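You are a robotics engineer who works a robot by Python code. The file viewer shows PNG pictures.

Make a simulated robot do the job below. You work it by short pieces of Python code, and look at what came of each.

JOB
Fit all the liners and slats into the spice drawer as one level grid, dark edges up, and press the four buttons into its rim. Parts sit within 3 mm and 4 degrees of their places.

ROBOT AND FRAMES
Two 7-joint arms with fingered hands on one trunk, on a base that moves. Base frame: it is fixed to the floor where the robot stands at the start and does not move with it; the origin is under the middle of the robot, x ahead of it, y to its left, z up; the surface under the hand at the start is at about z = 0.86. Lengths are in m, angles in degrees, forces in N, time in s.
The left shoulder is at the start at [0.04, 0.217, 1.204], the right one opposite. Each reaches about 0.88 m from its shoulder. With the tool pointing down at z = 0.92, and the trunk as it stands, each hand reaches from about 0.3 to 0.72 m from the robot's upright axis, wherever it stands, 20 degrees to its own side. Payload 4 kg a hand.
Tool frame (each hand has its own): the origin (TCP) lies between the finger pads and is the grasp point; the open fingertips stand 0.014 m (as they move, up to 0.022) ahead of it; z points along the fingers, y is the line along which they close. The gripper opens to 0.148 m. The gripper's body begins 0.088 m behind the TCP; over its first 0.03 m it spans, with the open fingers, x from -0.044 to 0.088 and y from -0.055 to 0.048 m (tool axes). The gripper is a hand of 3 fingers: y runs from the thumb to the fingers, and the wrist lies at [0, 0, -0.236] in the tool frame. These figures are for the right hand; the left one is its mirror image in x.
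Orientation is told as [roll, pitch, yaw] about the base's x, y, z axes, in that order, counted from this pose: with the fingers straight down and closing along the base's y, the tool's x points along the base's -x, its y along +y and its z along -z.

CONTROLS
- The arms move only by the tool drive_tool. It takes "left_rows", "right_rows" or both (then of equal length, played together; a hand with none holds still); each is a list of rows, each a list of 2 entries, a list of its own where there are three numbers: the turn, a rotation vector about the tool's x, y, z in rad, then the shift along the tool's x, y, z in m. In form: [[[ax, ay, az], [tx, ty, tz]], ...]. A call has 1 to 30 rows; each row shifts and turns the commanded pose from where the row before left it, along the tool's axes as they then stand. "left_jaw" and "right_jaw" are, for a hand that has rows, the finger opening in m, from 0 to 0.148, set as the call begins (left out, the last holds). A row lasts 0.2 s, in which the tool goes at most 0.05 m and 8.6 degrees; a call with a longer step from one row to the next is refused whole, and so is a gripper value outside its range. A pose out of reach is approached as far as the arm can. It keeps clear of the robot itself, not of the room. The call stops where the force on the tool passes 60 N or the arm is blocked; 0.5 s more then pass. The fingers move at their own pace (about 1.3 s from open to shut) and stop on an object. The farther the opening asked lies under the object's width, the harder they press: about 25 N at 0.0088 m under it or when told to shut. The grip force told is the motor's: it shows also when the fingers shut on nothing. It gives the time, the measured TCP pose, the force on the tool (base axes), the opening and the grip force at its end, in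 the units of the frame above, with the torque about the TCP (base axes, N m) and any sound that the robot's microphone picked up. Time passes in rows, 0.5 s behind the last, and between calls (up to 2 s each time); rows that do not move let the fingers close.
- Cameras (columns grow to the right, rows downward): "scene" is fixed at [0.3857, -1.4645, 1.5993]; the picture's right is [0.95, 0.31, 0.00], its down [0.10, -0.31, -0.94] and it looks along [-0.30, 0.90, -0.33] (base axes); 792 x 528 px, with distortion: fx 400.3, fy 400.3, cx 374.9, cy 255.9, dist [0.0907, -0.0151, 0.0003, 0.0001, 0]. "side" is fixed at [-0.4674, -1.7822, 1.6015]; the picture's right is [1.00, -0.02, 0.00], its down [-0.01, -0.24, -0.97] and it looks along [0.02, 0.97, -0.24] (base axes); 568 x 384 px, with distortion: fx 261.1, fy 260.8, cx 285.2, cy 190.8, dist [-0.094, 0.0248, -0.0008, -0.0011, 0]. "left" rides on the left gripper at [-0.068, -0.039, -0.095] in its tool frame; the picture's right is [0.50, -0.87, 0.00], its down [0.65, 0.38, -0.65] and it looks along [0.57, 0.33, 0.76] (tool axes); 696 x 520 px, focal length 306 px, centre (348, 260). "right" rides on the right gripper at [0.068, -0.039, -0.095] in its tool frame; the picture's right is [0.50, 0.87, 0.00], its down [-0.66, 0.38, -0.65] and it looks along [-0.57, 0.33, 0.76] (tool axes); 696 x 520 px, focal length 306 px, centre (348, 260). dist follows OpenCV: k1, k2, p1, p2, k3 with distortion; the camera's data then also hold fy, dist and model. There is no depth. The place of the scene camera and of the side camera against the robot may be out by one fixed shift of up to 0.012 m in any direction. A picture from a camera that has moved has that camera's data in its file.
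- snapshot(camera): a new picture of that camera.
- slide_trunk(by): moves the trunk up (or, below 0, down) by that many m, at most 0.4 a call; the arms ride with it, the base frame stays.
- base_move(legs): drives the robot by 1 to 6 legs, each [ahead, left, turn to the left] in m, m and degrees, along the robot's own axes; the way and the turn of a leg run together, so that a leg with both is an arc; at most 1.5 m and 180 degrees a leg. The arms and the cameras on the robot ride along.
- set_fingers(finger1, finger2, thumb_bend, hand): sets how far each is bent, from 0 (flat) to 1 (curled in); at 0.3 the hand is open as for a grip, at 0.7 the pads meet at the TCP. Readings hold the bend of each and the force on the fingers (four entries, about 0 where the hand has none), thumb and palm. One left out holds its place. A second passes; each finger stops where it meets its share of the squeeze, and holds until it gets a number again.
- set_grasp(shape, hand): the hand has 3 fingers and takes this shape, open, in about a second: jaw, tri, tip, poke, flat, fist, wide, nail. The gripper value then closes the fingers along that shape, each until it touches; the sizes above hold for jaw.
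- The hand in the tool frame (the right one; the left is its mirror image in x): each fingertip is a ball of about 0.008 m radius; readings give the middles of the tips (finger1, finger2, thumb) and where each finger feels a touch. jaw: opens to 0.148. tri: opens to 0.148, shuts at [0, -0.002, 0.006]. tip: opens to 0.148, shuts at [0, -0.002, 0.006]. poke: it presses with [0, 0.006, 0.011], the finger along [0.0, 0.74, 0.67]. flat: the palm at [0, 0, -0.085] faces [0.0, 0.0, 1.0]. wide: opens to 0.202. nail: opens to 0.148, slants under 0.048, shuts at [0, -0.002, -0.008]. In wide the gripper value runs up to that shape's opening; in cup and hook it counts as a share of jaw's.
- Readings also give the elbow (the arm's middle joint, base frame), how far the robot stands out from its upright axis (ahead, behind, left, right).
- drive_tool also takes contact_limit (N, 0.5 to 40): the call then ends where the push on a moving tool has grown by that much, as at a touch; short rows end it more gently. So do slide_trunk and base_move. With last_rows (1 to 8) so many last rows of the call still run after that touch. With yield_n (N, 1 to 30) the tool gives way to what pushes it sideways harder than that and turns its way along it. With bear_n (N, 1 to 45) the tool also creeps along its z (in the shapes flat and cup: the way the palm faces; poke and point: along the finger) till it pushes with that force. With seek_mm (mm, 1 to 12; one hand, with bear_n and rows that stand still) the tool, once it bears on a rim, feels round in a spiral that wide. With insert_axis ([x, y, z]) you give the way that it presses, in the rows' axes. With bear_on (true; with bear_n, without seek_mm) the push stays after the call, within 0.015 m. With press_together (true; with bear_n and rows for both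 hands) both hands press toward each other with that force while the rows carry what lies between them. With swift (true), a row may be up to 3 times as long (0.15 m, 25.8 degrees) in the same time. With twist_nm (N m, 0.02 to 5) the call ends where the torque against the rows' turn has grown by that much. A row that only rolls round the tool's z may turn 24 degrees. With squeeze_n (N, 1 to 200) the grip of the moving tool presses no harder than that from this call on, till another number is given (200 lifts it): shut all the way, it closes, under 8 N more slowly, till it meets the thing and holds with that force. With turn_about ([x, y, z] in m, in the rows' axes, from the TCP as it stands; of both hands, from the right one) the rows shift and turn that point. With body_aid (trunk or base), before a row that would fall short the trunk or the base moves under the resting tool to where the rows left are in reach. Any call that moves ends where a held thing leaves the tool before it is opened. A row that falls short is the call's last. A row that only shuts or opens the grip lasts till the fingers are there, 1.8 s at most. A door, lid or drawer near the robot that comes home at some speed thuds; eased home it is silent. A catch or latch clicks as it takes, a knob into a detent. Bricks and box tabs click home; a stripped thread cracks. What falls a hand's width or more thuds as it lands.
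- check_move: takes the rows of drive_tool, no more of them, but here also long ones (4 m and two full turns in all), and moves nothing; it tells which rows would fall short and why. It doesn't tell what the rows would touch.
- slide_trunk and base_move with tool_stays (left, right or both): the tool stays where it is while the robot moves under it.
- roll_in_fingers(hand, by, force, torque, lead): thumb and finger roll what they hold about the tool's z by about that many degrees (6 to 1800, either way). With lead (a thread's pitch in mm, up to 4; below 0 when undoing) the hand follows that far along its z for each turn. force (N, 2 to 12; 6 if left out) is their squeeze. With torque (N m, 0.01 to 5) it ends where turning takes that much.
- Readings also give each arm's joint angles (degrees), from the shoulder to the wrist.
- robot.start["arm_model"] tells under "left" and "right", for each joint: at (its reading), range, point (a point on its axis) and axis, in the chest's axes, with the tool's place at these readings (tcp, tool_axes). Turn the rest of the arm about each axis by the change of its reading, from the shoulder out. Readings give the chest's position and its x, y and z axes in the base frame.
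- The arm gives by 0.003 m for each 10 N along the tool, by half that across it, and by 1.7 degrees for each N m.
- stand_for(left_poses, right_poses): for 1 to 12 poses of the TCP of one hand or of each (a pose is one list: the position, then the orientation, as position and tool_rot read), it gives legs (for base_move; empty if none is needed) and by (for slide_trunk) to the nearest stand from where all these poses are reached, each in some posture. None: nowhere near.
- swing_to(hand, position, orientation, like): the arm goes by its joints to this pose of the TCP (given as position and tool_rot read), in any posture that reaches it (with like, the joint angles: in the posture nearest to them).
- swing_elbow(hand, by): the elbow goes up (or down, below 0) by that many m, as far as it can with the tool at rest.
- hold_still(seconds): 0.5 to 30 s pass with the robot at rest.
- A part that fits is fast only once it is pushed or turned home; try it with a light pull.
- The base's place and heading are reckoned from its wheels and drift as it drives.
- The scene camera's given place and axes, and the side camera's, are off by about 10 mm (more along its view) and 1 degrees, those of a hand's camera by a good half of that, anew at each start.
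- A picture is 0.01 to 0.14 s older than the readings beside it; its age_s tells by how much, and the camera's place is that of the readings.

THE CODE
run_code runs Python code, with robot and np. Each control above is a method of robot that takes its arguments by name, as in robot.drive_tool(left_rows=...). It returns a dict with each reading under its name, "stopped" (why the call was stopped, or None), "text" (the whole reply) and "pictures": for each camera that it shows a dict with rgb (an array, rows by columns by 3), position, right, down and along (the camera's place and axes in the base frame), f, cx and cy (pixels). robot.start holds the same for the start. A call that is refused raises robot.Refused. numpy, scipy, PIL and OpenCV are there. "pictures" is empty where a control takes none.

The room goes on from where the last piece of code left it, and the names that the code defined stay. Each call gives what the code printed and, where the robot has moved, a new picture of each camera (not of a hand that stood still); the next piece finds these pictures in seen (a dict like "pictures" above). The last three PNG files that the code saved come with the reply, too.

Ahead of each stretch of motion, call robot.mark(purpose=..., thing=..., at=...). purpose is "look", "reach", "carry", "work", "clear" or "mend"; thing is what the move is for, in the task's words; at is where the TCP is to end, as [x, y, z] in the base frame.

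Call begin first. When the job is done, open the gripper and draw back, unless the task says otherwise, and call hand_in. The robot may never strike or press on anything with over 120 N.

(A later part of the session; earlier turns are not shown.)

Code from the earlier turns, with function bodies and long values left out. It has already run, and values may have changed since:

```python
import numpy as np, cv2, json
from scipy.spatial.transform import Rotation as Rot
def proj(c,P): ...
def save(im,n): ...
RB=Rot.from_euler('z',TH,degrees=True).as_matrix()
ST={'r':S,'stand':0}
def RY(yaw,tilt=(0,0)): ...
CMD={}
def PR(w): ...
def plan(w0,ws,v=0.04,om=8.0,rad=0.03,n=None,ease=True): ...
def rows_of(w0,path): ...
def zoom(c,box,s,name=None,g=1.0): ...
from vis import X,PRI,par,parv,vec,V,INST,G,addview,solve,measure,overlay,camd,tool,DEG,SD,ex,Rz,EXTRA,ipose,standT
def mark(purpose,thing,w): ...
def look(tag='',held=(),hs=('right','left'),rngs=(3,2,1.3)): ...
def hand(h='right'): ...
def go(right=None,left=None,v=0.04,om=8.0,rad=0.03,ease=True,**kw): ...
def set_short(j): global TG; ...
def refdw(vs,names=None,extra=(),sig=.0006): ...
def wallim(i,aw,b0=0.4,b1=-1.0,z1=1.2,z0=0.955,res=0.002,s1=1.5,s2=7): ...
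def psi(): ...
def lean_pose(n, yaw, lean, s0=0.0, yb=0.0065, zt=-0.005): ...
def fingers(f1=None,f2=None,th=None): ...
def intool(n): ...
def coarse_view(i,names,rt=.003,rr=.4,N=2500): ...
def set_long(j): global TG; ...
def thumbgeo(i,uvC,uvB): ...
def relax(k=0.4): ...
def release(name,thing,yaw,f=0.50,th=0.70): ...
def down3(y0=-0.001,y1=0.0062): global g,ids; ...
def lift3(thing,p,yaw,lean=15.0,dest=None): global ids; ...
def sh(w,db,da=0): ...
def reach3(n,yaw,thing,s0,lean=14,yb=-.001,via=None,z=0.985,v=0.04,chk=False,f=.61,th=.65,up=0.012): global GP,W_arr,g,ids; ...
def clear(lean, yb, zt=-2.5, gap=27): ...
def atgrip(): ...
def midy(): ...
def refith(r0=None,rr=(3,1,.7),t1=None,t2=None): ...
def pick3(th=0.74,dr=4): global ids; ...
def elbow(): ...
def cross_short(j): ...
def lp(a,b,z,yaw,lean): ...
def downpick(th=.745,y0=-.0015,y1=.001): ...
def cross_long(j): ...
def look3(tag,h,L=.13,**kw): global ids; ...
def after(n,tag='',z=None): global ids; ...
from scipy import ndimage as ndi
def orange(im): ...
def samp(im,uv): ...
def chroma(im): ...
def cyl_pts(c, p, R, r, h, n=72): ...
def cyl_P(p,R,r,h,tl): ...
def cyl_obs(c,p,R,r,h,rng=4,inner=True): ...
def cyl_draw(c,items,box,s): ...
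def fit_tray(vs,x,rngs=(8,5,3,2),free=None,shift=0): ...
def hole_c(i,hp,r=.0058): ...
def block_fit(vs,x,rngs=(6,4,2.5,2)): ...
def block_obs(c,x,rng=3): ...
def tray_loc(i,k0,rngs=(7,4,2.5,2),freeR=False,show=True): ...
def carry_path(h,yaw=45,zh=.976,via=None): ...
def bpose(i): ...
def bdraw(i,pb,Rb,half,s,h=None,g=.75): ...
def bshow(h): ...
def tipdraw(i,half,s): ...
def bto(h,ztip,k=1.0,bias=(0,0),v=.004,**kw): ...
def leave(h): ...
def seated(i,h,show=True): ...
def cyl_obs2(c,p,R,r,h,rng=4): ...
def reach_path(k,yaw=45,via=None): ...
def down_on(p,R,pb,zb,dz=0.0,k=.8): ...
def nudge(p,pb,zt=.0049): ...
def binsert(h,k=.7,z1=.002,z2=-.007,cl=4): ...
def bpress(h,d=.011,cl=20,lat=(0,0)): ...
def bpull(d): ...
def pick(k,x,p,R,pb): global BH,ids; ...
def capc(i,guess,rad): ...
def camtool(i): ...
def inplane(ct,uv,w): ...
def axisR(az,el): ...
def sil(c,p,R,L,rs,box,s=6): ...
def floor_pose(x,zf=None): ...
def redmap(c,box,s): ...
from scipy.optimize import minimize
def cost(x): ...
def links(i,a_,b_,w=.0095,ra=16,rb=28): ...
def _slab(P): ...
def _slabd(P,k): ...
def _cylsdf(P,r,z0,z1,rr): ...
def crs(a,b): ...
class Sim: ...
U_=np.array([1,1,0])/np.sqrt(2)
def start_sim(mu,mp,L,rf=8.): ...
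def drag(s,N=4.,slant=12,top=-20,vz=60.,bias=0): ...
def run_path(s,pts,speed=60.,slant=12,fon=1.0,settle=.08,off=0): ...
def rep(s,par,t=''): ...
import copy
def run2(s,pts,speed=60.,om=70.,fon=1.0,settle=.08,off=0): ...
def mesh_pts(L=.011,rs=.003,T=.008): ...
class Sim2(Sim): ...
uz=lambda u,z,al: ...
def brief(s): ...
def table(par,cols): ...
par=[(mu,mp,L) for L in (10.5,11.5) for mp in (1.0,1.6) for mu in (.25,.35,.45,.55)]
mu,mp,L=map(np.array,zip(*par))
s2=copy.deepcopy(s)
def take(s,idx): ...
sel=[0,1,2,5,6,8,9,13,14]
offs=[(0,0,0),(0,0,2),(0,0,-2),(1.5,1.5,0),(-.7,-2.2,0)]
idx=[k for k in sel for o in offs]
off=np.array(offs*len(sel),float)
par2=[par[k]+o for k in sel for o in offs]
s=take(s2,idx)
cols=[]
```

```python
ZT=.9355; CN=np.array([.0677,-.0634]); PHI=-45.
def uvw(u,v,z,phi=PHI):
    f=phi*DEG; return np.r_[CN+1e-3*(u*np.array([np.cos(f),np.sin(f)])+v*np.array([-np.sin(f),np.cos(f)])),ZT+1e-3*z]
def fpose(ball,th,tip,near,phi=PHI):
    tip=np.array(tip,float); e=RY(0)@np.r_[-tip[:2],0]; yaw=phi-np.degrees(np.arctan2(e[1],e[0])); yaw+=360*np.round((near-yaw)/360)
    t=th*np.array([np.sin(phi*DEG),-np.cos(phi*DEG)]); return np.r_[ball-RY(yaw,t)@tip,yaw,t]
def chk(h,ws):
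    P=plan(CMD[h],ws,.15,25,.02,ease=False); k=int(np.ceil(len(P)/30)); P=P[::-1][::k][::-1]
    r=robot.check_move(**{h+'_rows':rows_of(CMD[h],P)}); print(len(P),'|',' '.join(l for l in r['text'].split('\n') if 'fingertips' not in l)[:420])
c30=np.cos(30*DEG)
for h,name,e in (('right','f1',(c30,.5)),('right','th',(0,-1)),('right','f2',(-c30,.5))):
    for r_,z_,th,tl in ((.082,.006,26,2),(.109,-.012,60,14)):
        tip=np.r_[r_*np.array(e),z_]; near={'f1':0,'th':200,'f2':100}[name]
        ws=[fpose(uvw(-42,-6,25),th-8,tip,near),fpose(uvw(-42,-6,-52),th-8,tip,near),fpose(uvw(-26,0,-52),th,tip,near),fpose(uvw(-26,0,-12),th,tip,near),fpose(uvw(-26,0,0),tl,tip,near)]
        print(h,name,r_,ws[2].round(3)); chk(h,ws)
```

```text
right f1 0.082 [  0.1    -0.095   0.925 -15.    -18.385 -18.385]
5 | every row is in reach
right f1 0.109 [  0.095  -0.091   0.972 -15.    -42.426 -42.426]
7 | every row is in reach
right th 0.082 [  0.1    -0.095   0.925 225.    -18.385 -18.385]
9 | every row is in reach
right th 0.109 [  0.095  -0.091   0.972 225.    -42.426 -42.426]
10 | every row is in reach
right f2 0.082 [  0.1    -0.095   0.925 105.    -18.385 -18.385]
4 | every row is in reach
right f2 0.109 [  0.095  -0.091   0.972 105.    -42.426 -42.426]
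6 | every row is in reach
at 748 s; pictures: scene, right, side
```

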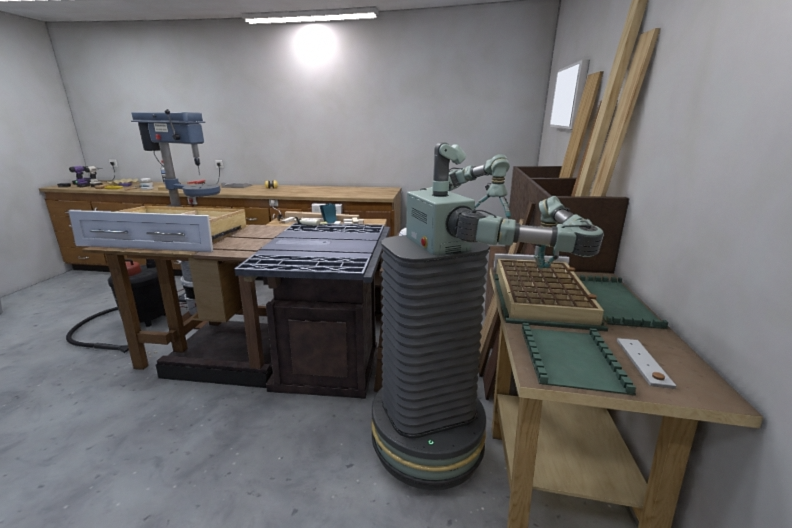

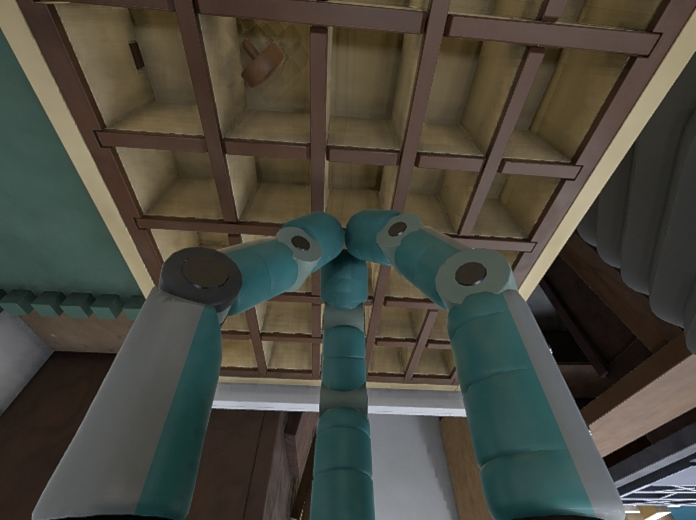

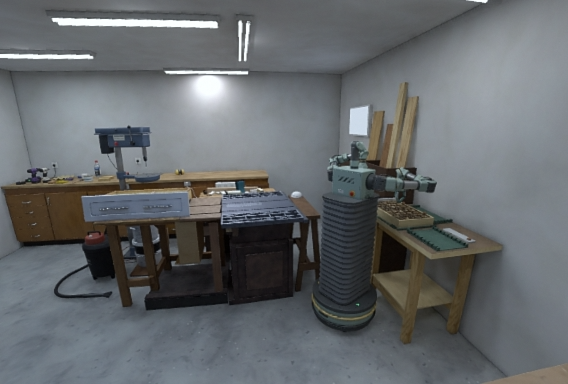

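```python
par=[(mu,mp,L) for L in (10.5,11.5) for mp in (1.0,1.6) for mu in (.25,.35,.45)]
mu,mp,L=map(np.array,zip(*par))
s=Sim2(mu,mp,L,np.array([-16,-23.6,-46.]),axisR(228.3*DEG,0),np.array([-26.3,-35.2,-51.9])); s.fc=s.f.copy(); s.al=12
run2(s,[(-26.3,-35.2,-52.3,12),(-22,-25,-52.3,12),(-19,-19,-52.3,12),uz(-25.5,-52.3,12)],speed=60); cols=[brief(s)]
run2(s,[uz(-25.5,-16,12)],speed=80); cols.append(brief(s)); s2=copy.deepcopy(s); table(par,cols)
sel=[k for k in range(len(par)) if s.p[k,2]>-25]; offs=[(0,0,-2),(0,0,0),(0,0,2),(0,0,4)]
idx=[k for k in sel for o in offs]; off=np.array(offs*len(sel),float); par2=[par[k]+o for k in sel for o in offs]
s=take(s2,idx); cols=[]
run2(s,[uz(-26,-10,12),uz(-28,-6,-6)],speed=70,om=120,off=off,settle=.03); cols.append(brief(s)); s3=copy.deepcopy(s)
for q in ((-27,2),(-23,8),(-17,12),(-9,14)):
    run2(s,[uz(*q,-6)],speed=50,off=off,settle=.03); cols.append(brief(s))
run2(s,[uz(-9,24,-6)],speed=50,off=off,settle=.2); cols.append(brief(s))
table(par2,cols)
```

```text
(0.25, 1.0, 10.5) u-14 v0 z-44 el-12 F5    | u-14 v-0 z-10 el-9 F5   
(0.35, 1.0, 10.5) u-14 v0 z-45 el-11 F5    | u-14 v0 z-12 el-4 F6    
(0.45, 1.0, 10.5) u-14 v0 z-45 el-10 F5    | u-19 v0 z-50 el51 F0    
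(0.25, 1.6, 10.5) u-14 v0 z-44 el-12 F5    | u-14 v-0 z-10 el-9 F5   
(0.35, 1.6, 10.5) u-14 v0 z-45 el-11 F5    | u-14 v0 z-11 el-4 F6    
(0.45, 1.6, 10.5) u-14 v0 z-45 el-10 F5    | u-20 v0 z-39 el72 F0    
(0.25, 1.0, 11.5) u-14 v-0 z-44 el-12 F5   | u-14 v-0 z-15 el14 F8   
(0.35, 1.0, 11.5) u-14 v0 z-45 el-11 F5    | u-14 v0 z-16 el16 F8    
(0.45, 1.0, 11.5) u-14 v0 z-45 el-10 F5    | u-18 v0 z-49 el55 F0    
(0.25, 1.6, 11.5) u-14 v-0 z-44 el-12 F5   | u-14 v-0 z-15 el14 F8   
(0.35, 1.6, 11.5) u-14 v0 z-45 el-11 F5    | u-14 v0 z-16 el16 F8    
(0.45, 1.6, 11.5) u-14 v0 z-45 el-10 F5    | u-20 v-0 z-40 el73 F0   
(0.25, 1.0, 10.5, 0, 0, -2) u-14 v-0 z-6 el6 F4      | u-13 v-0 z1 el14 F5      | u-12 v-0 z4 el33 F8      | u-6 v0 z1 el80 F8        | u-4 v-0 z-0 el90 F8      | u-4 v0 z-0 el90 F0      
(0.25, 1.0, 10.5, 0, 0, 0) u-14 v-0 z-4 el6 F4      | u-13 v-0 z3 el17 F4      | u-11 v-0 z6 el37 F7      | u-8 v-0 z8 el57 F12      | u3 v-0 z11 el55 F0       | u33 v-0 z3 el-33 F0     
(0.25, 1.0, 10.5, 0, 0, 2) u-14 v-0 z-2 el6 F4      | u-12 v0 z4 el23 F4       | u-10 v-0 z7 el43 F7      | u-8 v-0 z9 el63 F11      | u20 v0 z15 el-3 F0       | u30 v1 z3 el46 F0       
(0.25, 1.0, 10.5, 0, 0, 4) u-13 v-0 z0 el6 F4       | u-12 v0 z4 el29 F4       | u-10 v0 z7 el49 F6       | u-7 v-0 z9 el69 F10      | u19 v0 z13 el7 F0        | u24 v-0 z10 el21 F0     
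(0.35, 1.0, 10.5, 0, 0, -2) u-14 v0 z-8 el11 F4      | u-14 v1 z-2 el21 F6      | u-11 v0 z3 el39 F7       | u-7 v-0 z1 el76 F8       | u-4 v0 z-0 el90 F8       | u-4 v0 z-0 el90 F0      
(0.35, 1.0, 10.5, 0, 0, 0) u-14 v0 z-6 el11 F4      | u-14 v0 z-0 el27 F6      | u-11 v-0 z4 el44 F7      | u-5 v0 z0 el86 F6        | u-4 v0 z-0 el90 F5       | u-4 v0 z-0 el90 F0      
(0.35, 1.0, 10.5, 0, 0, 2) u-14 v0 z-4 el10 F4      | u-12 v0 z3 el27 F4       | u-10 v0 z6 el47 F7       | u-4 v-0 z-0 el90 F4      | u-4 v-0 z-0 el90 F2      | u-4 v0 z-0 el90 F0      
(0.35, 1.0, 10.5, 0, 0, 4) u-14 v0 z-2 el12 F4      | u-12 v0 z3 el35 F4       | u-9 v0 z6 el55 F6        | u-4 v0 z-0 el90 F2       | u-4 v0 z-0 el90 F0       | u-4 v-0 z-0 el90 F0     
(0.25, 1.6, 10.5, 0, 0, -2) u-14 v-0 z-6 el6 F4      | u-13 v-0 z1 el14 F5      | u-12 v-0 z4 el32 F8      | u-6 v-0 z1 el79 F8       | u-4 v-0 z-0 el90 F11     | u-4 v0 z-0 el90 F0      
(0.25, 1.6, 10.5, 0, 0, 0) u-14 v-0 z-4 el6 F4      | u-13 v-0 z2 el17 F4      | u-11 v-0 z6 el37 F7      | u-8 v-0 z8 el57 F12      | u15 v0 z14 el12 F0       | u35 v0 z-3 el-31 F0     
(0.25, 1.6, 10.5, 0, 0, 2) u-14 v-0 z-2 el6 F4      | u-12 v-0 z4 el23 F4      | u-10 v-0 z7 el43 F7      | u-8 v-0 z9 el63 F11      | u20 v1 z15 el-7 F0       | u30 v1 z5 el39 F0       
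(0.25, 1.6, 10.5, 0, 0, 4) u-13 v-0 z0 el6 F4       | u-12 v-0 z4 el29 F4      | u-10 v0 z7 el49 F6       | u-7 v-0 z9 el69 F10      | u19 v0 z13 el7 F0        | u24 v-0 z10 el20 F0     
(0.35, 1.6, 10.5, 0, 0, -2) u-14 v0 z-7 el10 F4      | u-14 v0 z-1 el17 F5      | u-11 v0 z3 el38 F7       | u-7 v-0 z1 el75 F8       | u-4 v0 z-0 el90 F11      | u-4 v0 z-0 el90 F0      
(0.35, 1.6, 10.5, 0, 0, 0) u-14 v0 z-5 el10 F4      | u-13 v0 z1 el23 F5       | u-11 v0 z5 el42 F7       | u-5 v-0 z0 el86 F6       | u-4 v-0 z-0 el90 F7      | u-4 v0 z-0 el90 F0      
(0.35, 1.6, 10.5, 0, 0, 2) u-14 v0 z-3 el10 F4      | u-12 v0 z3 el26 F4       | u-10 v0 z6 el46 F7       | u-4 v-0 z-0 el90 F4      | u-4 v-0 z-0 el90 F2      | u-4 v0 z-0 el90 F0      
(0.35, 1.6, 10.5, 0, 0, 4) u-14 v0 z-1 el12 F4      | u-12 v0 z3 el35 F3       | u-9 v0 z6 el55 F6        | u-4 v0 z-0 el90 F3       | u-4 v-0 z-0 el90 F0      | u-4 v-0 z-0 el90 F0     
(0.25, 1.0, 11.5, 0, 0, -2) u-14 v0 z-8 el14 F4      | u-14 v-0 z-1 el19 F5     | u-12 v0 z3 el40 F8       | u-6 v0 z1 el82 F8        | u-4 v0 z-0 el90 F8       | u-4 v-0 z-0 el90 F0     
(0.25, 1.0, 11.5, 0, 0, 0) u-14 v0 z-6 el14 F4      | u-13 v-0 z1 el26 F5      | u-11 v0 z4 el48 F7       | u-5 v-0 z0 el87 F6       | u-4 v-0 z-0 el90 F5      | u-4 v0 z-0 el90 F0      
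(0.25, 1.0, 11.5, 0, 0, 2) u-14 v0 z-4 el14 F4      | u-13 v0 z2 el32 F4       | u-8 v0 z2 el66 F5        | u-4 v-0 z-0 el90 F4      | u-4 v0 z-0 el90 F2       | u-4 v0 z-0 el90 F0      
(0.25, 1.0, 11.5, 0, 0, 4) u-14 v0 z-2 el15 F4      | u-12 v0 z3 el37 F4       | u-8 v0 z2 el72 F3        | u-4 v0 z-0 el90 F2       | u-4 v-0 z-0 el90 F0      | u-4 v-0 z-0 el90 F0     
(0.35, 1.0, 11.5, 0, 0, -2) u-14 v0 z-9 el15 F5      | u-14 v0 z-4 el25 F6      | u-13 v0 z1 el39 F7       | u-7 v0 z1 el73 F7        | u-4 v-0 z-0 el90 F8      | u-4 v0 z-0 el90 F0      
(0.35, 1.0, 11.5, 0, 0, 0) u-14 v0 z-7 el15 F5      | u-13 v0 z1 el26 F5       | u-11 v0 z4 el47 F7       | u-5 v0 z0 el86 F6        | u-4 v0 z-0 el90 F5       | u-4 v0 z-0 el90 F0      
(0.35, 1.0, 11.5, 0, 0, 2) u-14 v0 z-5 el15 F5      | u-12 v-0 z2 el34 F4      | u-10 v0 z4 el54 F6       | u-4 v0 z-0 el90 F4       | u-4 v0 z-0 el90 F2       | u-4 v0 z-0 el90 F0      
(0.35, 1.0, 11.5, 0, 0, 4) u-14 v0 z-3 el17 F5      | u-12 v0 z3 el38 F4       | u-9 v0 z4 el62 F4        | u-4 v0 z-0 el90 F2       | u-4 v0 z-0 el90 F0       | u-4 v0 z-0 el90 F0      
(0.25, 1.6, 11.5, 0, 0, -2) u-14 v0 z-8 el14 F4      | u-14 v-0 z-1 el19 F5     | u-12 v0 z3 el40 F8       | u-6 v-0 z1 el82 F8       | u-4 v0 z-0 el90 F11      | u-4 v0 z-0 el90 F0      
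(0.25, 1.6, 11.5, 0, 0, 0) u-14 v0 z-6 el14 F4      | u-13 v-0 z1 el26 F5      | u-11 v0 z4 el48 F7       | u-5 v-0 z0 el87 F6       | u-4 v0 z-0 el90 F7       | u-4 v0 z-0 el90 F0      
(0.25, 1.6, 11.5, 0, 0, 2) u-14 v0 z-4 el14 F4      | u-13 v0 z2 el31 F5       | u-9 v-0 z2 el66 F5       | u-4 v0 z-0 el90 F4       | u-4 v-0 z-0 el90 F2      | u-4 v0 z-0 el90 F0      
(0.25, 1.6, 11.5, 0, 0, 4) u-14 v-0 z-2 el15 F4     | u-12 v0 z3 el38 F4       | u-8 v0 z2 el71 F3        | u-4 v0 z-0 el90 F3       | u-4 v-0 z-0 el90 F0      | u-4 v-0 z-0 el90 F0     
(0.35, 1.6, 11.5, 0, 0, -2) u-14 v0 z-9 el15 F5      | u-14 v0 z-1 el19 F5      | u-11 v0 z2 el45 F8       | u-6 v0 z1 el80 F8        | u-4 v0 z-0 el90 F11      | u-4 v0 z-0 el90 F0      
(0.35, 1.6, 11.5, 0, 0, 0) u-14 v0 z-7 el15 F5      | u-13 v0 z1 el26 F5       | u-11 v0 z4 el47 F7       | u-5 v0 z0 el86 F6        | u-4 v0 z-0 el90 F7       | u-4 v0 z-0 el90 F0      
(0.35, 1.6, 11.5, 0, 0, 2) u-14 v0 z-5 el15 F5      | u-12 v-0 z2 el34 F4      | u-10 v0 z4 el54 F6       | u-4 v0 z-0 el90 F4       | u-4 v-0 z-0 el90 F2      | u-4 v0 z-0 el90 F0      
(0.35, 1.6, 11.5, 0, 0, 4) u-14 v0 z-3 el17 F5      | u-12 v-0 z2 el40 F4      | u-8 v-0 z3 el66 F3       | u-4 v-0 z-0 el90 F3      | u-4 v-0 z-0 el90 F0      | u-4 v0 z-0 el90 F0
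at 748 s; pictures: none, as the robot has not moved
```

```python
TIP=np.r_[.0955*c30,.0955*.5,-.001]
def uv_of(P,phi=PHI):
    f=phi*DEG; d=(np.array(P[:2])-CN)*1e3; return np.array([d@[np.cos(f),np.sin(f)],d@[-np.sin(f),np.cos(f)],(P[2]-ZT)*1e3])
print(uv_of([.0395,-.0268,ZT]))
wh=fpose(uvw(-47,5,22),32,TIP,0); c0=CMD['right'].copy(); wm=.5*(wh+c0); wm[2]=1.02
P=plan(c0,[wm,wh],.03,7,.03)
print([round((PR(w)[0]+PR(w)[1]@TIP)[2]-ZT,3) for w in P]); chk('right',[wm,wh])
mark('mend','button',wh)
r=go(right=[wm,wh],v=.03,om=7,rad=.03,right_jaw=.175,still=1); hand(); print(elbow())
ids=look('m_hover',rngs=(6,4,3,2.5,2,1.5,1.3))
save(overlay(ids[0]),'a.png'); save(overlay(ids[1],(200,220,560,500),4),'b.png')
```

```text
[-45.8205   5.9397   0.    ]
[np.float64(0.07), np.float64(0.071), np.float64(0.071), np.float64(0.071), np.float64(0.07), np.float64(0.068), np.float64(0.064), np.float64(0.06), np.float64(0.054), np.float64(0.048), np.float64(0.041), np.float64(0.035), np.float64(0.028), np.float64(0.024), np.float64(0.022)]
4 | every row is in reach
t=752.0 right cmd [ 0.0956 -0.0843  1.0073] [-15.   -22.63 -22.63] err [-0.5  0.3  0.9  0.4  0.  -0.4] F [-0.1 -0.2  0.6] T [ 0.02  0.01 -0.03] w 0.1743 g 0.1 q [ 101   43 -105  121 -156  137  158]
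   ['stops so far: 1, the hardest at 65 N']
  tips [[82.4, 48.0, -2.2], [-81.7, 48.5, -2.2], [0.7, -94.8, -3.2]] ff [0.0, 0.0, 0.0, 0.1, 0.0, 0.1] w 0.1743 g 0.1 []
[ 0.0447 -0.2698  1.261 ]
view 504 right n 1040 med 0.21 >1px 0.03 dt [ 0.7 -1.1  1. ] dr [ 0.05  0.13 -0.1 ] 
view 505 left n 1232 med 0.15 >1px 0.02 dt [0.5 0.3 0. ] dr [ 0.04 -0.02 -0.11] 
  right at [ 0.0972 -0.0843  1.0088] [-14.78 -22.7  -23.03] moved est by [ 1.6 -0.1  1.5] [ 0.22 -0.07 -0.41]
  left at [-0.169   0.3608  1.1297] [145.94  -0.23  -0.2 ] moved est by [-0.2  2.  -0.4] [ 0.01 -0.08  0.01]
at 752 s; pictures: scene, right, side, a.png, b.png
```

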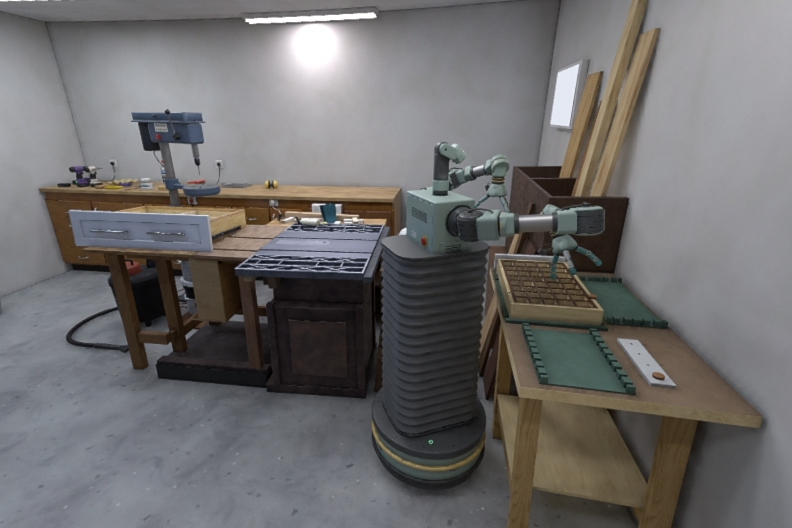

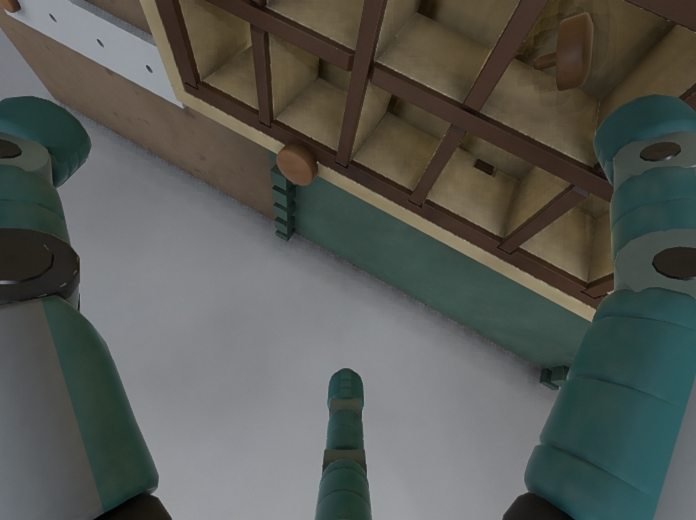

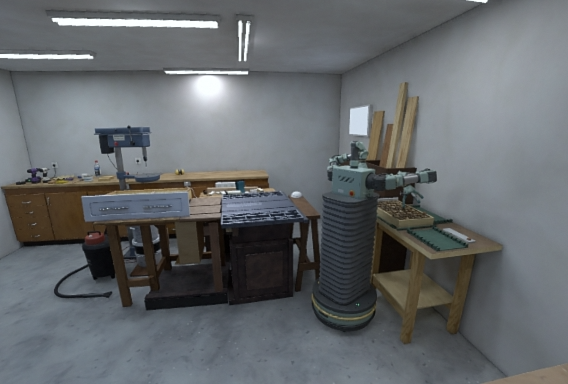

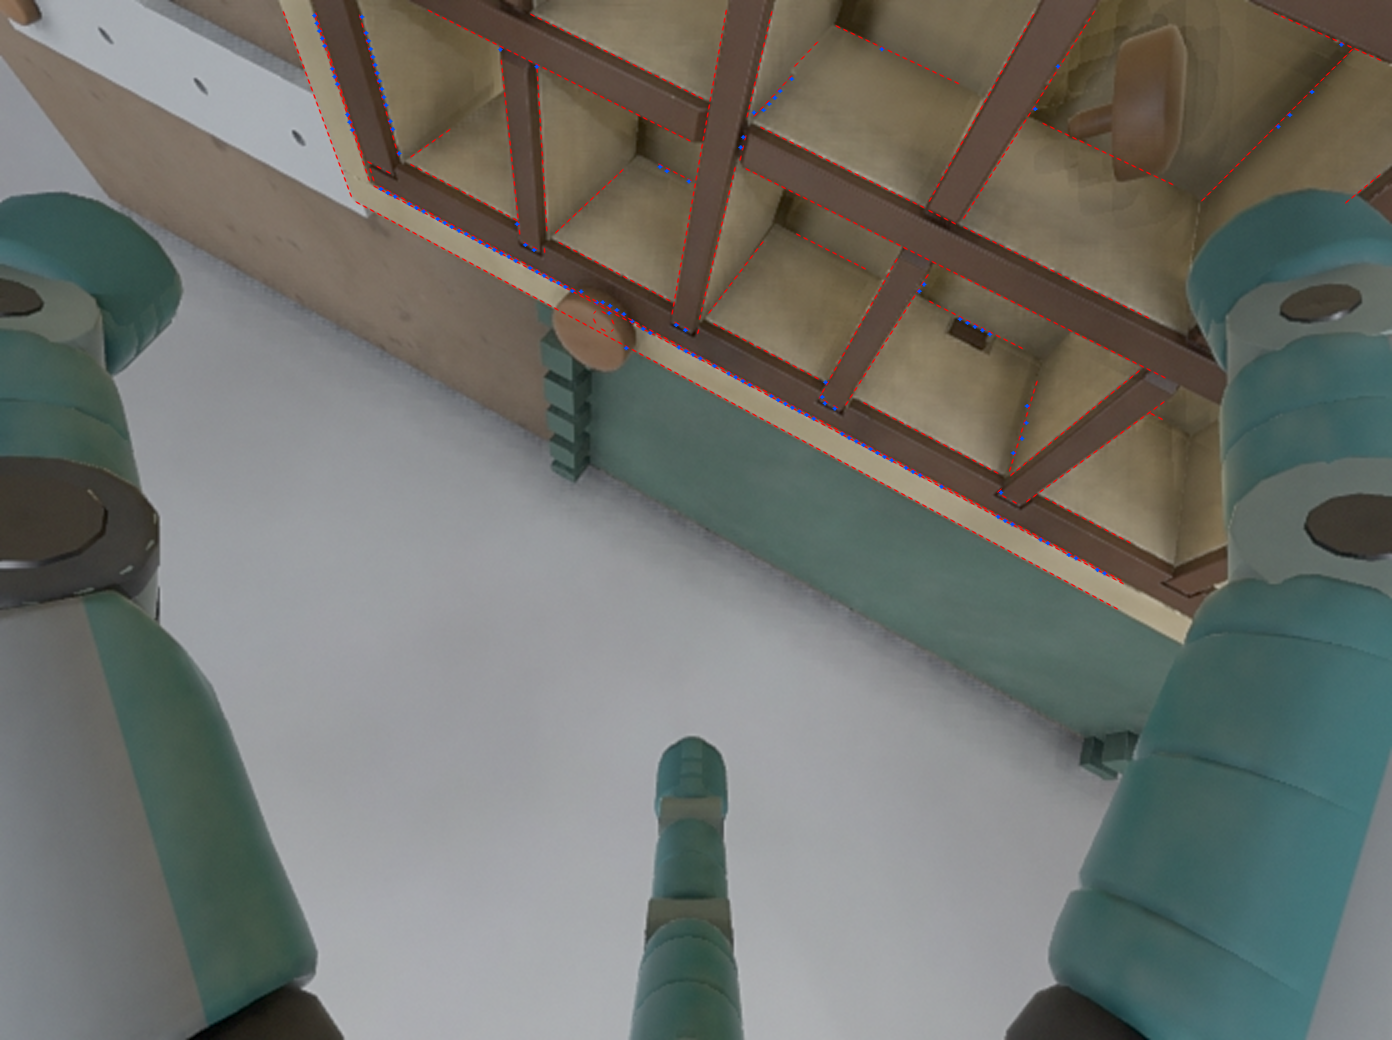

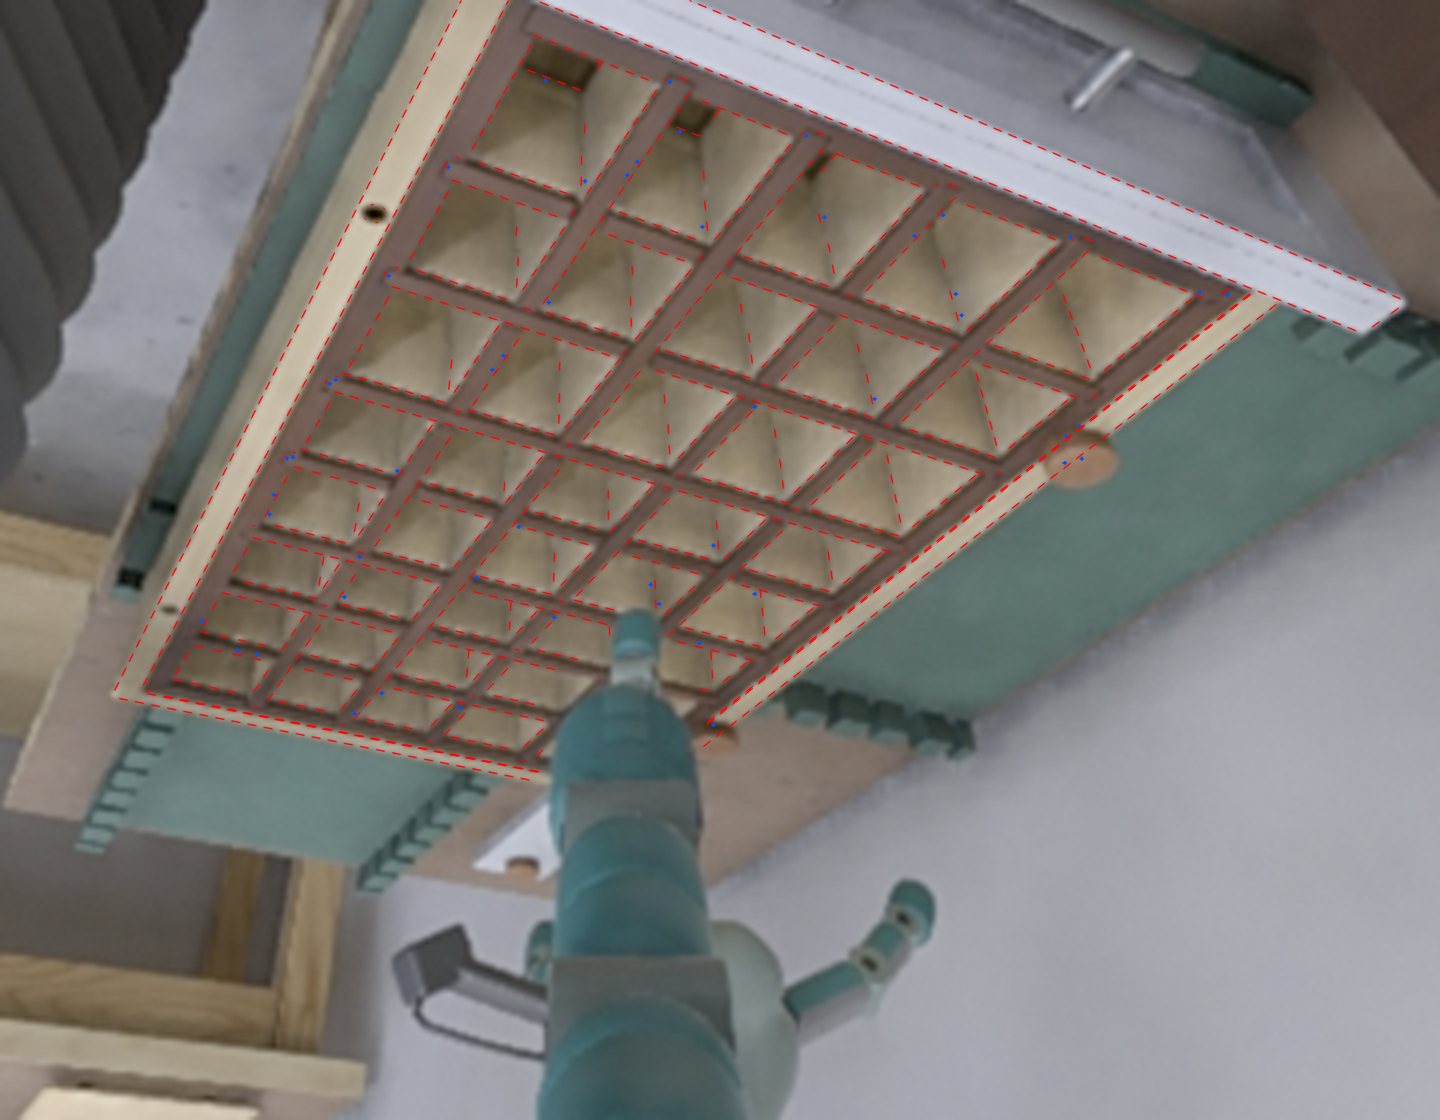

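```python
i=ids[0]; ct=camtool(i)
A=inplane(ct,capc(i,(660,151),24),.0095); B=inplane(ct,(679,263),.0095); T=np.array([95.2,-2.4]); an=lambda P,Q: np.degrees(np.arctan2(P[0]-Q[0],Q[1]-P[1]))
print('dip',A,'pip',B,np.linalg.norm(A-T),an(A,T),np.linalg.norm(A-B),an(B,A))
TIP=np.r_[.0952*c30,.0952*.5,-.0024]; DIP=np.r_[A[0]*c30,A[0]*.5,A[1]]*1e-3; PIP=np.r_[B[0]*c30,B[0]*.5,B[1]]*1e-3
def mesh_pts(L=.011,rs=.003,T=.009):
    th=np.arange(48)*np.pi/24; ring=np.c_[np.cos(th),np.sin(th),0*th]
    disc=np.vstack([ring*.006+[0,0,.0005],ring*.0128,ring*.014+[0,0,-.001],ring*.014+[0,0,-T+.0005],ring*.0135+[0,0,-T]])
    stem=np.vstack([ring*rs+[0,0,-T],ring*rs+[0,0,-T-L+.0012],ring*(rs-.001)+[0,0,-T-L]])
    return disc,stem
def sil2(c,p,R,L,rs,T,box,s=6):
    m=np.zeros(((box[3]-box[1])*s,(box[2]-box[0])*s),np.uint8); H=[]
    for P in mesh_pts(L,rs,T):
        uv=(proj(c,p+P@R.T)-box[:2]+.5)*s-.5; h=cv2.convexHull(np.round(uv*16).astype(np.int32)); cv2.fillConvexPoly(m,h,255,cv2.LINE_AA,4); H.append(h)
    return m,H
def fp2(x):
    R=axisR(x[2],x[3]); P=np.vstack(mesh_pts(x[4],x[5],x[6]))@R.T; return np.array([x[0],x[1],X['zf']-P[:,2].min()]),R
VB=[(camd(502),np.array([232,28,296,96])),(camd(i),np.array([524,4,604,98]))]; TGS=[]
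for c,box in VB:
    rm=redmap(c,box,6); print(np.percentile(rm,[10,30,50,70,80,90]).round(2)); t=np.clip((rm-.17)/.14,0,1); t=np.maximum(t,ndi.binary_erosion(ndi.binary_fill_holes(t>.5),iterations=4)); TGS.append(t)
def cost(x):
    p,R=fp2(x); return sum(((sil2(c,p,R,*x[4:],box)[0]/255.-t)**2).mean() for (c,box),t in zip(VB,TGS))
x0=np.array([.0478,-.0355,132*DEG,0,.011,.0028,.009]); sc_=np.array([.001,.001,.05,.05,.001,.0003,.0005])
for it in range(2):
    s_=minimize(lambda u:cost(x0+u*sc_),np.zeros(7),method='Nelder-Mead',options=dict(initial_simplex=np.vstack([np.zeros(7),np.eye(7)]),maxfev=700,xatol=.02,fatol=1e-6)); x0=x0+s_.x*sc_
    print('cost %.4f'%s_.fun,(x0[:2]*1e3).round(1),(x0[2:4]/DEG).round(1),(x0[4:]*1e3).round(2))
xf=x0; p,R=fp2(xf); ims=[]
for c,box in VB:
    im=zoom(c,box,8,g=.6).copy()
    for h in sil2(c,p,R,*xf[4:],box,8)[1]: cv2.polylines(im,[h],True,(255,0,0),1,cv2.LINE_AA,4)
    ims.append(np.pad(im,((0,760-im.shape[0]),(0,0),(0,0))))
save(np.hstack(ims),'a.png'); print('button',uv_of(p))
def fstate(i):
    p,R=tool(i); P=[p+R@q for q in (TIP,DIP,PIP)]; Q=[uv_of(q) for q in P]; d=Q[1]-Q[0]
    print('ball uvz',Q[0].round(1),'ab',(P[0][:2]*1e3).round(1),'dip',(P[1][:2]*1e3).round(1),'pip',(P[2][:2]*1e3).round(1),'z %.1f'%Q[2][2],'slant %.1f'%np.degrees(np.arctan2(-d[0],d[2])),'theta %.1f'%np.degrees(np.arccos(-R[2,2])),'F uvz',Fuv().round(1)); return Q[0]
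def Fuv(r=None):
    F=np.array((r or ST['r'])['right_force'])@RB; f=PHI*DEG; return np.array([F[:2]@[np.cos(f),np.sin(f)],F[:2]@[-np.sin(f),np.cos(f)],F[2]])
fstate(i)
```

```text
dip [ 88.7005 -27.721 ] pip [ 72.8102 -56.6589] 26.141849132804488 -14.396101453576197 33.01372233705513 -28.77192237481791
[0.12 0.14 0.16 0.2  0.28 0.32]
[0.13 0.16 0.19 0.27 0.3  0.33]
cost 0.0971 [ 48.5 -36. ] [130.8   1. ] [10.22  2.67  9.09]
cost 0.0971 [ 48.5 -36. ] [130.9   1.1] [10.23  2.67  9.08]
button [-32.978    5.7661 -45.8541]
ball uvz [-46.    5.8  24.4] ab [ 39.3 -26.7] dip [ 33.5 -21.1] pip [ 32.  -19.7] z 82.2 slant 17.9 theta 32.3 F uvz [ 0.  -0.2  0.6]
at 752 s; pictures: a.png
```

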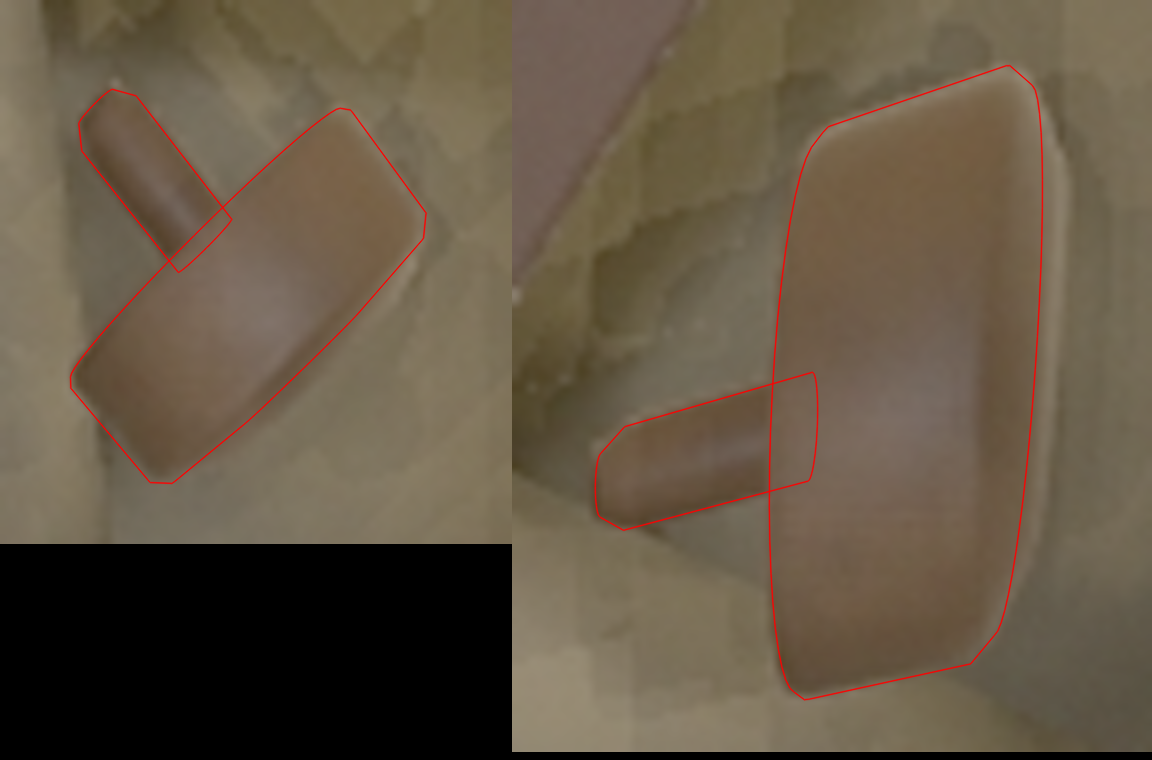

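```python
Sim2.T=10.
par=[(mu,mp,9.8) for mp in (1.0,1.6) for mu in (.25,.32,.4,.47,.55)]
mu,mp,L=map(np.array,zip(*par))
s=Sim2(mu,mp,L,np.array([-15.5,-23.2,-46.]),axisR(229*DEG,0),np.array([-29.4,-35.1,-51.9])); s.fc=s.f.copy(); s.al=15
run2(s,[(-29.4,-35.1,-52.3,15),(-26.5,-33,-52.3,15),(-22,-24,-52.3,18),uz(-28,-52.3,20)],speed=60); cols=[brief(s)]; s1=copy.deepcopy(s)
for al,u in ((20,-26),(26,-25),(33,-24)):
    s=copy.deepcopy(s1); run2(s,[uz(u,-52.3,al)],speed=60); cols.append(brief(s))
    run2(s,[uz(u,-25,al)],speed=80); cols.append(brief(s))
table(par,cols)
```

```text
(0.25, 1.0, 9.8) u-14 v2 z-42 el-20 F2    | u-14 v2 z-42 el-20 F5    | u-14 v1 z-18 el-12 F5    | u-14 v2 z-42 el-20 F5    | u-14 v1 z-16 el-18 F6    | u-14 v2 z-41 el-25 F6    | u-15 v2 z-14 el-26 F6   
(0.32, 1.0, 9.8) u-14 v1 z-43 el-19 F3    | u-14 v1 z-43 el-19 F5    | u-14 v1 z-19 el-9 F6     | u-14 v1 z-42 el-18 F6    | u-14 v1 z-17 el-13 F6    | u-14 v1 z-41 el-20 F6    | u-14 v1 z-16 el-21 F6   
(0.4, 1.0, 9.8) u-14 v1 z-43 el-16 F3    | u-14 v1 z-43 el-17 F5    | u-16 v1 z-34 el38 F6     | u-14 v1 z-43 el-16 F6    | u-15 v1 z-32 el30 F9     | u-14 v1 z-42 el-16 F7    | u-14 v1 z-17 el-14 F7   
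(0.47, 1.0, 9.8) u-14 v1 z-43 el-14 F3    | u-14 v1 z-43 el-15 F5    | u-16 v1 z-36 el45 F5     | u-14 v1 z-43 el-14 F6    | u-16 v1 z-36 el43 F6     | u-14 v1 z-43 el-14 F7    | u-16 v1 z-35 el40 F8    
(0.55, 1.0, 9.8) u-14 v1 z-44 el-13 F3    | u-14 v1 z-44 el-14 F5    | u-17 v1 z-37 el48 F4     | u-14 v1 z-43 el-13 F6    | u-17 v1 z-37 el48 F6     | u-14 v1 z-43 el-12 F8    | u-17 v1 z-37 el48 F7    
(0.25, 1.6, 9.8) u-14 v2 z-42 el-20 F2    | u-14 v2 z-42 el-20 F5    | u-14 v1 z-18 el-12 F5    | u-14 v2 z-42 el-21 F5    | u-14 v1 z-16 el-18 F6    | u-15 v2 z-41 el-25 F6    | u-15 v2 z-14 el-27 F6   
(0.32, 1.6, 9.8) u-14 v1 z-43 el-19 F3    | u-14 v1 z-43 el-19 F5    | u-14 v1 z-18 el-10 F6    | u-14 v1 z-42 el-19 F6    | u-14 v1 z-17 el-14 F6    | u-14 v1 z-41 el-21 F6    | u-14 v1 z-15 el-21 F6   
(0.4, 1.6, 9.8) u-14 v1 z-43 el-16 F3    | u-14 v1 z-43 el-17 F5    | u-15 v2 z-29 el30 F11    | u-14 v1 z-43 el-16 F6    | u-14 v1 z-28 el23 F12    | u-14 v1 z-42 el-16 F7    | u-14 v1 z-17 el-14 F7   
(0.47, 1.6, 9.8) u-14 v1 z-43 el-14 F3    | u-14 v1 z-43 el-15 F5    | u-17 v1 z-35 el51 F9     | u-14 v1 z-43 el-14 F6    | u-16 v1 z-34 el47 F11    | u-14 v1 z-43 el-14 F7    | u-15 v1 z-32 el37 F14   
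(0.55, 1.6, 9.8) u-14 v1 z-44 el-13 F3    | u-14 v1 z-44 el-13 F5    | u-17 v1 z-36 el56 F8     | u-14 v1 z-43 el-12 F6    | u-17 v1 z-36 el56 F10    | u-14 v1 z-43 el-12 F8    | u-17 v1 z-36 el55 F11
at 752 s; pictures: none, as the robot has not moved
```

```python
def uvz(u,v,z,al): return ((u+v)/np.sqrt(2),(u-v)/np.sqrt(2),z,al)
par=[(mu,mp,9.8) for mp in (1.0,1.6) for mu in (.32,.4,.47,.55,.65,.8)]
mu,mp,L=map(np.array,zip(*par))
s=Sim2(mu,mp,L,np.array([-15.5,-23.2,-46.]),axisR(229*DEG,0),np.array([-29.4,-35.1,-51.9])); s.fc=s.f.copy(); s.al=15
run2(s,[(-29.4,-35.1,-52.3,15),(-26.5,-33,-52.3,15),(-22,-24,-52.3,18),uz(-28,-52.3,20),uz(-24,-52.3,33)],speed=60); cols=[brief(s)]; s1=copy.deepcopy(s)
run2(s,[uvz(-23,4,-52.3,33),uvz(-22,-4,-52.3,33),uvz(-21,4,-52.3,33),uvz(-20,-4,-52.3,33),uvz(-20,0,-52.3,33)],speed=70); cols.append(brief(s)); s1b=copy.deepcopy(s)
run2(s,[uz(-20,-25,33)],speed=80); cols.append(brief(s))
s=copy.deepcopy(s1); run2(s,[uvz(-24,4*(-1)**k,-52.3+3.4*(k+1),33) for k in range(8)],speed=80); cols.append(brief(s))
table(par,cols)
```

```text
(0.32, 1.0, 9.8) u-14 v1 z-41 el-20 F6    | u-14 v1 z-41 el-23 F11   | u-14 v1 z-18 el-17 F12   | u-14 v1 z-16 el-20 F7   
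(0.4, 1.0, 9.8) u-14 v1 z-42 el-16 F7    | u-14 v1 z-42 el-20 F11   | u-14 v1 z-20 el-12 F13   | u-14 v1 z-17 el-16 F7   
(0.47, 1.0, 9.8) u-14 v1 z-43 el-14 F7    | u-14 v1 z-43 el-17 F12   | u-16 v1 z-35 el43 F13    | u-16 v0 z-36 el41 F7    
(0.55, 1.0, 9.8) u-14 v1 z-43 el-12 F8    | u-14 v1 z-43 el-15 F12   | u-17 v1 z-36 el49 F11    | u-16 v0 z-37 el45 F6    
(0.65, 1.0, 9.8) u-16 v2 z-46 el1 F12     | u-16 v2 z-46 el-0 F16    | u-17 v2 z-39 el59 F7     | u-17 v2 z-39 el52 F3    
(0.8, 1.0, 9.8) u-16 v2 z-46 el2 F12     | u-16 v2 z-46 el-0 F16    | u-17 v2 z-39 el58 F7     | u-17 v2 z-39 el52 F2    
(0.32, 1.6, 9.8) u-14 v1 z-41 el-21 F6    | u-14 v1 z-41 el-24 F10   | u-14 v1 z-18 el-17 F12   | u-14 v1 z-16 el-21 F7   
(0.4, 1.6, 9.8) u-14 v1 z-42 el-16 F7    | u-14 v1 z-42 el-20 F11   | u-14 v1 z-19 el-13 F13   | u-14 v1 z-17 el-16 F7   
(0.47, 1.6, 9.8) u-14 v1 z-43 el-14 F7    | u-14 v1 z-43 el-17 F12   | u-16 v1 z-33 el43 F18    | u-15 v1 z-31 el38 F13   
(0.55, 1.6, 9.8) u-14 v1 z-43 el-12 F8    | u-14 v1 z-43 el-15 F12   | u-17 v1 z-35 el55 F16    | u-17 v0 z-35 el55 F11   
(0.65, 1.6, 9.8) u-16 v2 z-46 el2 F12     | u-16 v2 z-46 el0 F16     | u-18 v2 z-38 el65 F11    | u-18 v2 z-38 el64 F6    
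(0.8, 1.6, 9.8) u-16 v2 z-46 el2 F12     | u-16 v2 z-46 el0 F16     | u-17 v2 z-38 el64 F11    | u-18 v2 z-37 el64 F6
at 752 s; pictures: none, as the robot has not moved
```

```python
def fw(u,v,z,th): return fpose(uvw(u,v,z),th,TIP,0)
def fgo(pts,v=.005,om=2.,**kw):
    kw.setdefault('still',1); ws=[]; p,R=PR(CMD['right']); q0=np.r_[uv_of(p+R@TIP),np.degrees(np.arccos(-R[2,2]))]; w0=fw(*q0); dw=CMD['right']-w0
    for q in pts:
        q=np.array(q,float); n=max(1,int(abs(q[3]-q0[3])/3))
        for k in range(n):
            w=fw(*(q0+(q-q0)*(k+1)/n)); b=PR(w)[0]+PR(w)[1]@TIP; w[3:]+=dw[3:]; w[:3]=b-PR(w)[1]@TIP; ws.append(w)
        q0=q
    r=go(right=ws,v=v,om=om,rad=.001,**kw); hand(); return r
def flook(tag,box=(480,0,696,216),btn=None):
    global ids
    ids=look(tag,rngs=(5,3.5,2.5,2,1.5,1.3)); b=fstate(ids[0]); c=camd(ids[0]); box=np.array(box); s=4; im=zoom(c,box,s,g=.55).copy()
    f=lambda P: tuple(int(round(x*16)) for x in (proj(c,P)-box[:2]+.5)*s-.5)
    for q in ((0,0,0),(0,0,-60)): cv2.circle(im,f(uvw(*q)),50,(255,0,0),1,cv2.LINE_AA,4)
    cv2.circle(im,f(uvw(*b)),50,(255,255,0),1,cv2.LINE_AA,4)
    u=proj(camd(ids[1]),uvw(-20,0,0)).astype(int); iml=zoom(camd(ids[1]),(u[0]-36,u[1]-54,u[0]+36,u[1]+54),8,g=.7)
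    save(np.hstack([im,iml[:im.shape[0]]]),'a.png'); return b
chk('right',[fw(-45.6,4,-52,29.5),fw(-28,0,-52,36),fw(-24,0,-52,47),fw(-24,0,-14,47),fw(-28,0,-6,9),fw(-9,0,14,9)])
r=fgo([(-47,4,0,29.5),(-46.3,4,-22,29.5)],v=.005,om=1.5,contact_limit=2.5); b=flook('m_in1')
```

```text
3 | every row is in reach
t=755.1 right cmd [ 0.0974 -0.0871  0.9583] [-14.78 -20.69 -21.02] err [-1.5  0.4 -2.5  0.1 -0.3  0. ] F [-0.   0.6 -1.1] T [-0.02 -0.02 -0.04] w 0.1743 g 0.1 q [  93   45 -104  120 -158  132  161]
   ['stops so far: 1, the hardest at 65 N']
  tips [[82.4, 48.0, -2.2], [-81.7, 48.5, -2.2], [0.7, -94.8, -3.2]] ff [0.0, 0.1, 0.0, 0.0, 0.0, 0.0] w 0.1743 g 0.1 []
view 506 right n 1371 med 0.36 >1px 0.06 dt [ 0.4 -0.9  0.4] dr [ 0.    0.1  -0.01] 
view 507 left n 1215 med 0.14 >1px 0.02 dt [ 0.6  0.3 -0.1] dr [ 0.04 -0.03 -0.11] 
  right at [ 0.0971 -0.0877  0.957 ] [-14.68 -20.91 -20.96] moved est by [-0.3 -0.7 -1.3] [ 0.1  -0.22  0.06]
  left at [-0.1691  0.3607  1.1297] [145.94  -0.23  -0.2 ] moved est by [-0.  -0.1 -0. ] [ 0.  0. -0.]
ball uvz [-46.    3.1 -23.4] ab [ 37.4 -28.7] dip [ 32.5 -23.9] pip [ 32.2 -23.5] z 34.8 slant 15.2 theta 29.6 F uvz [-0.4  0.4 -1.1]
at 755 s; pictures: scene, right, side, a.png
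```

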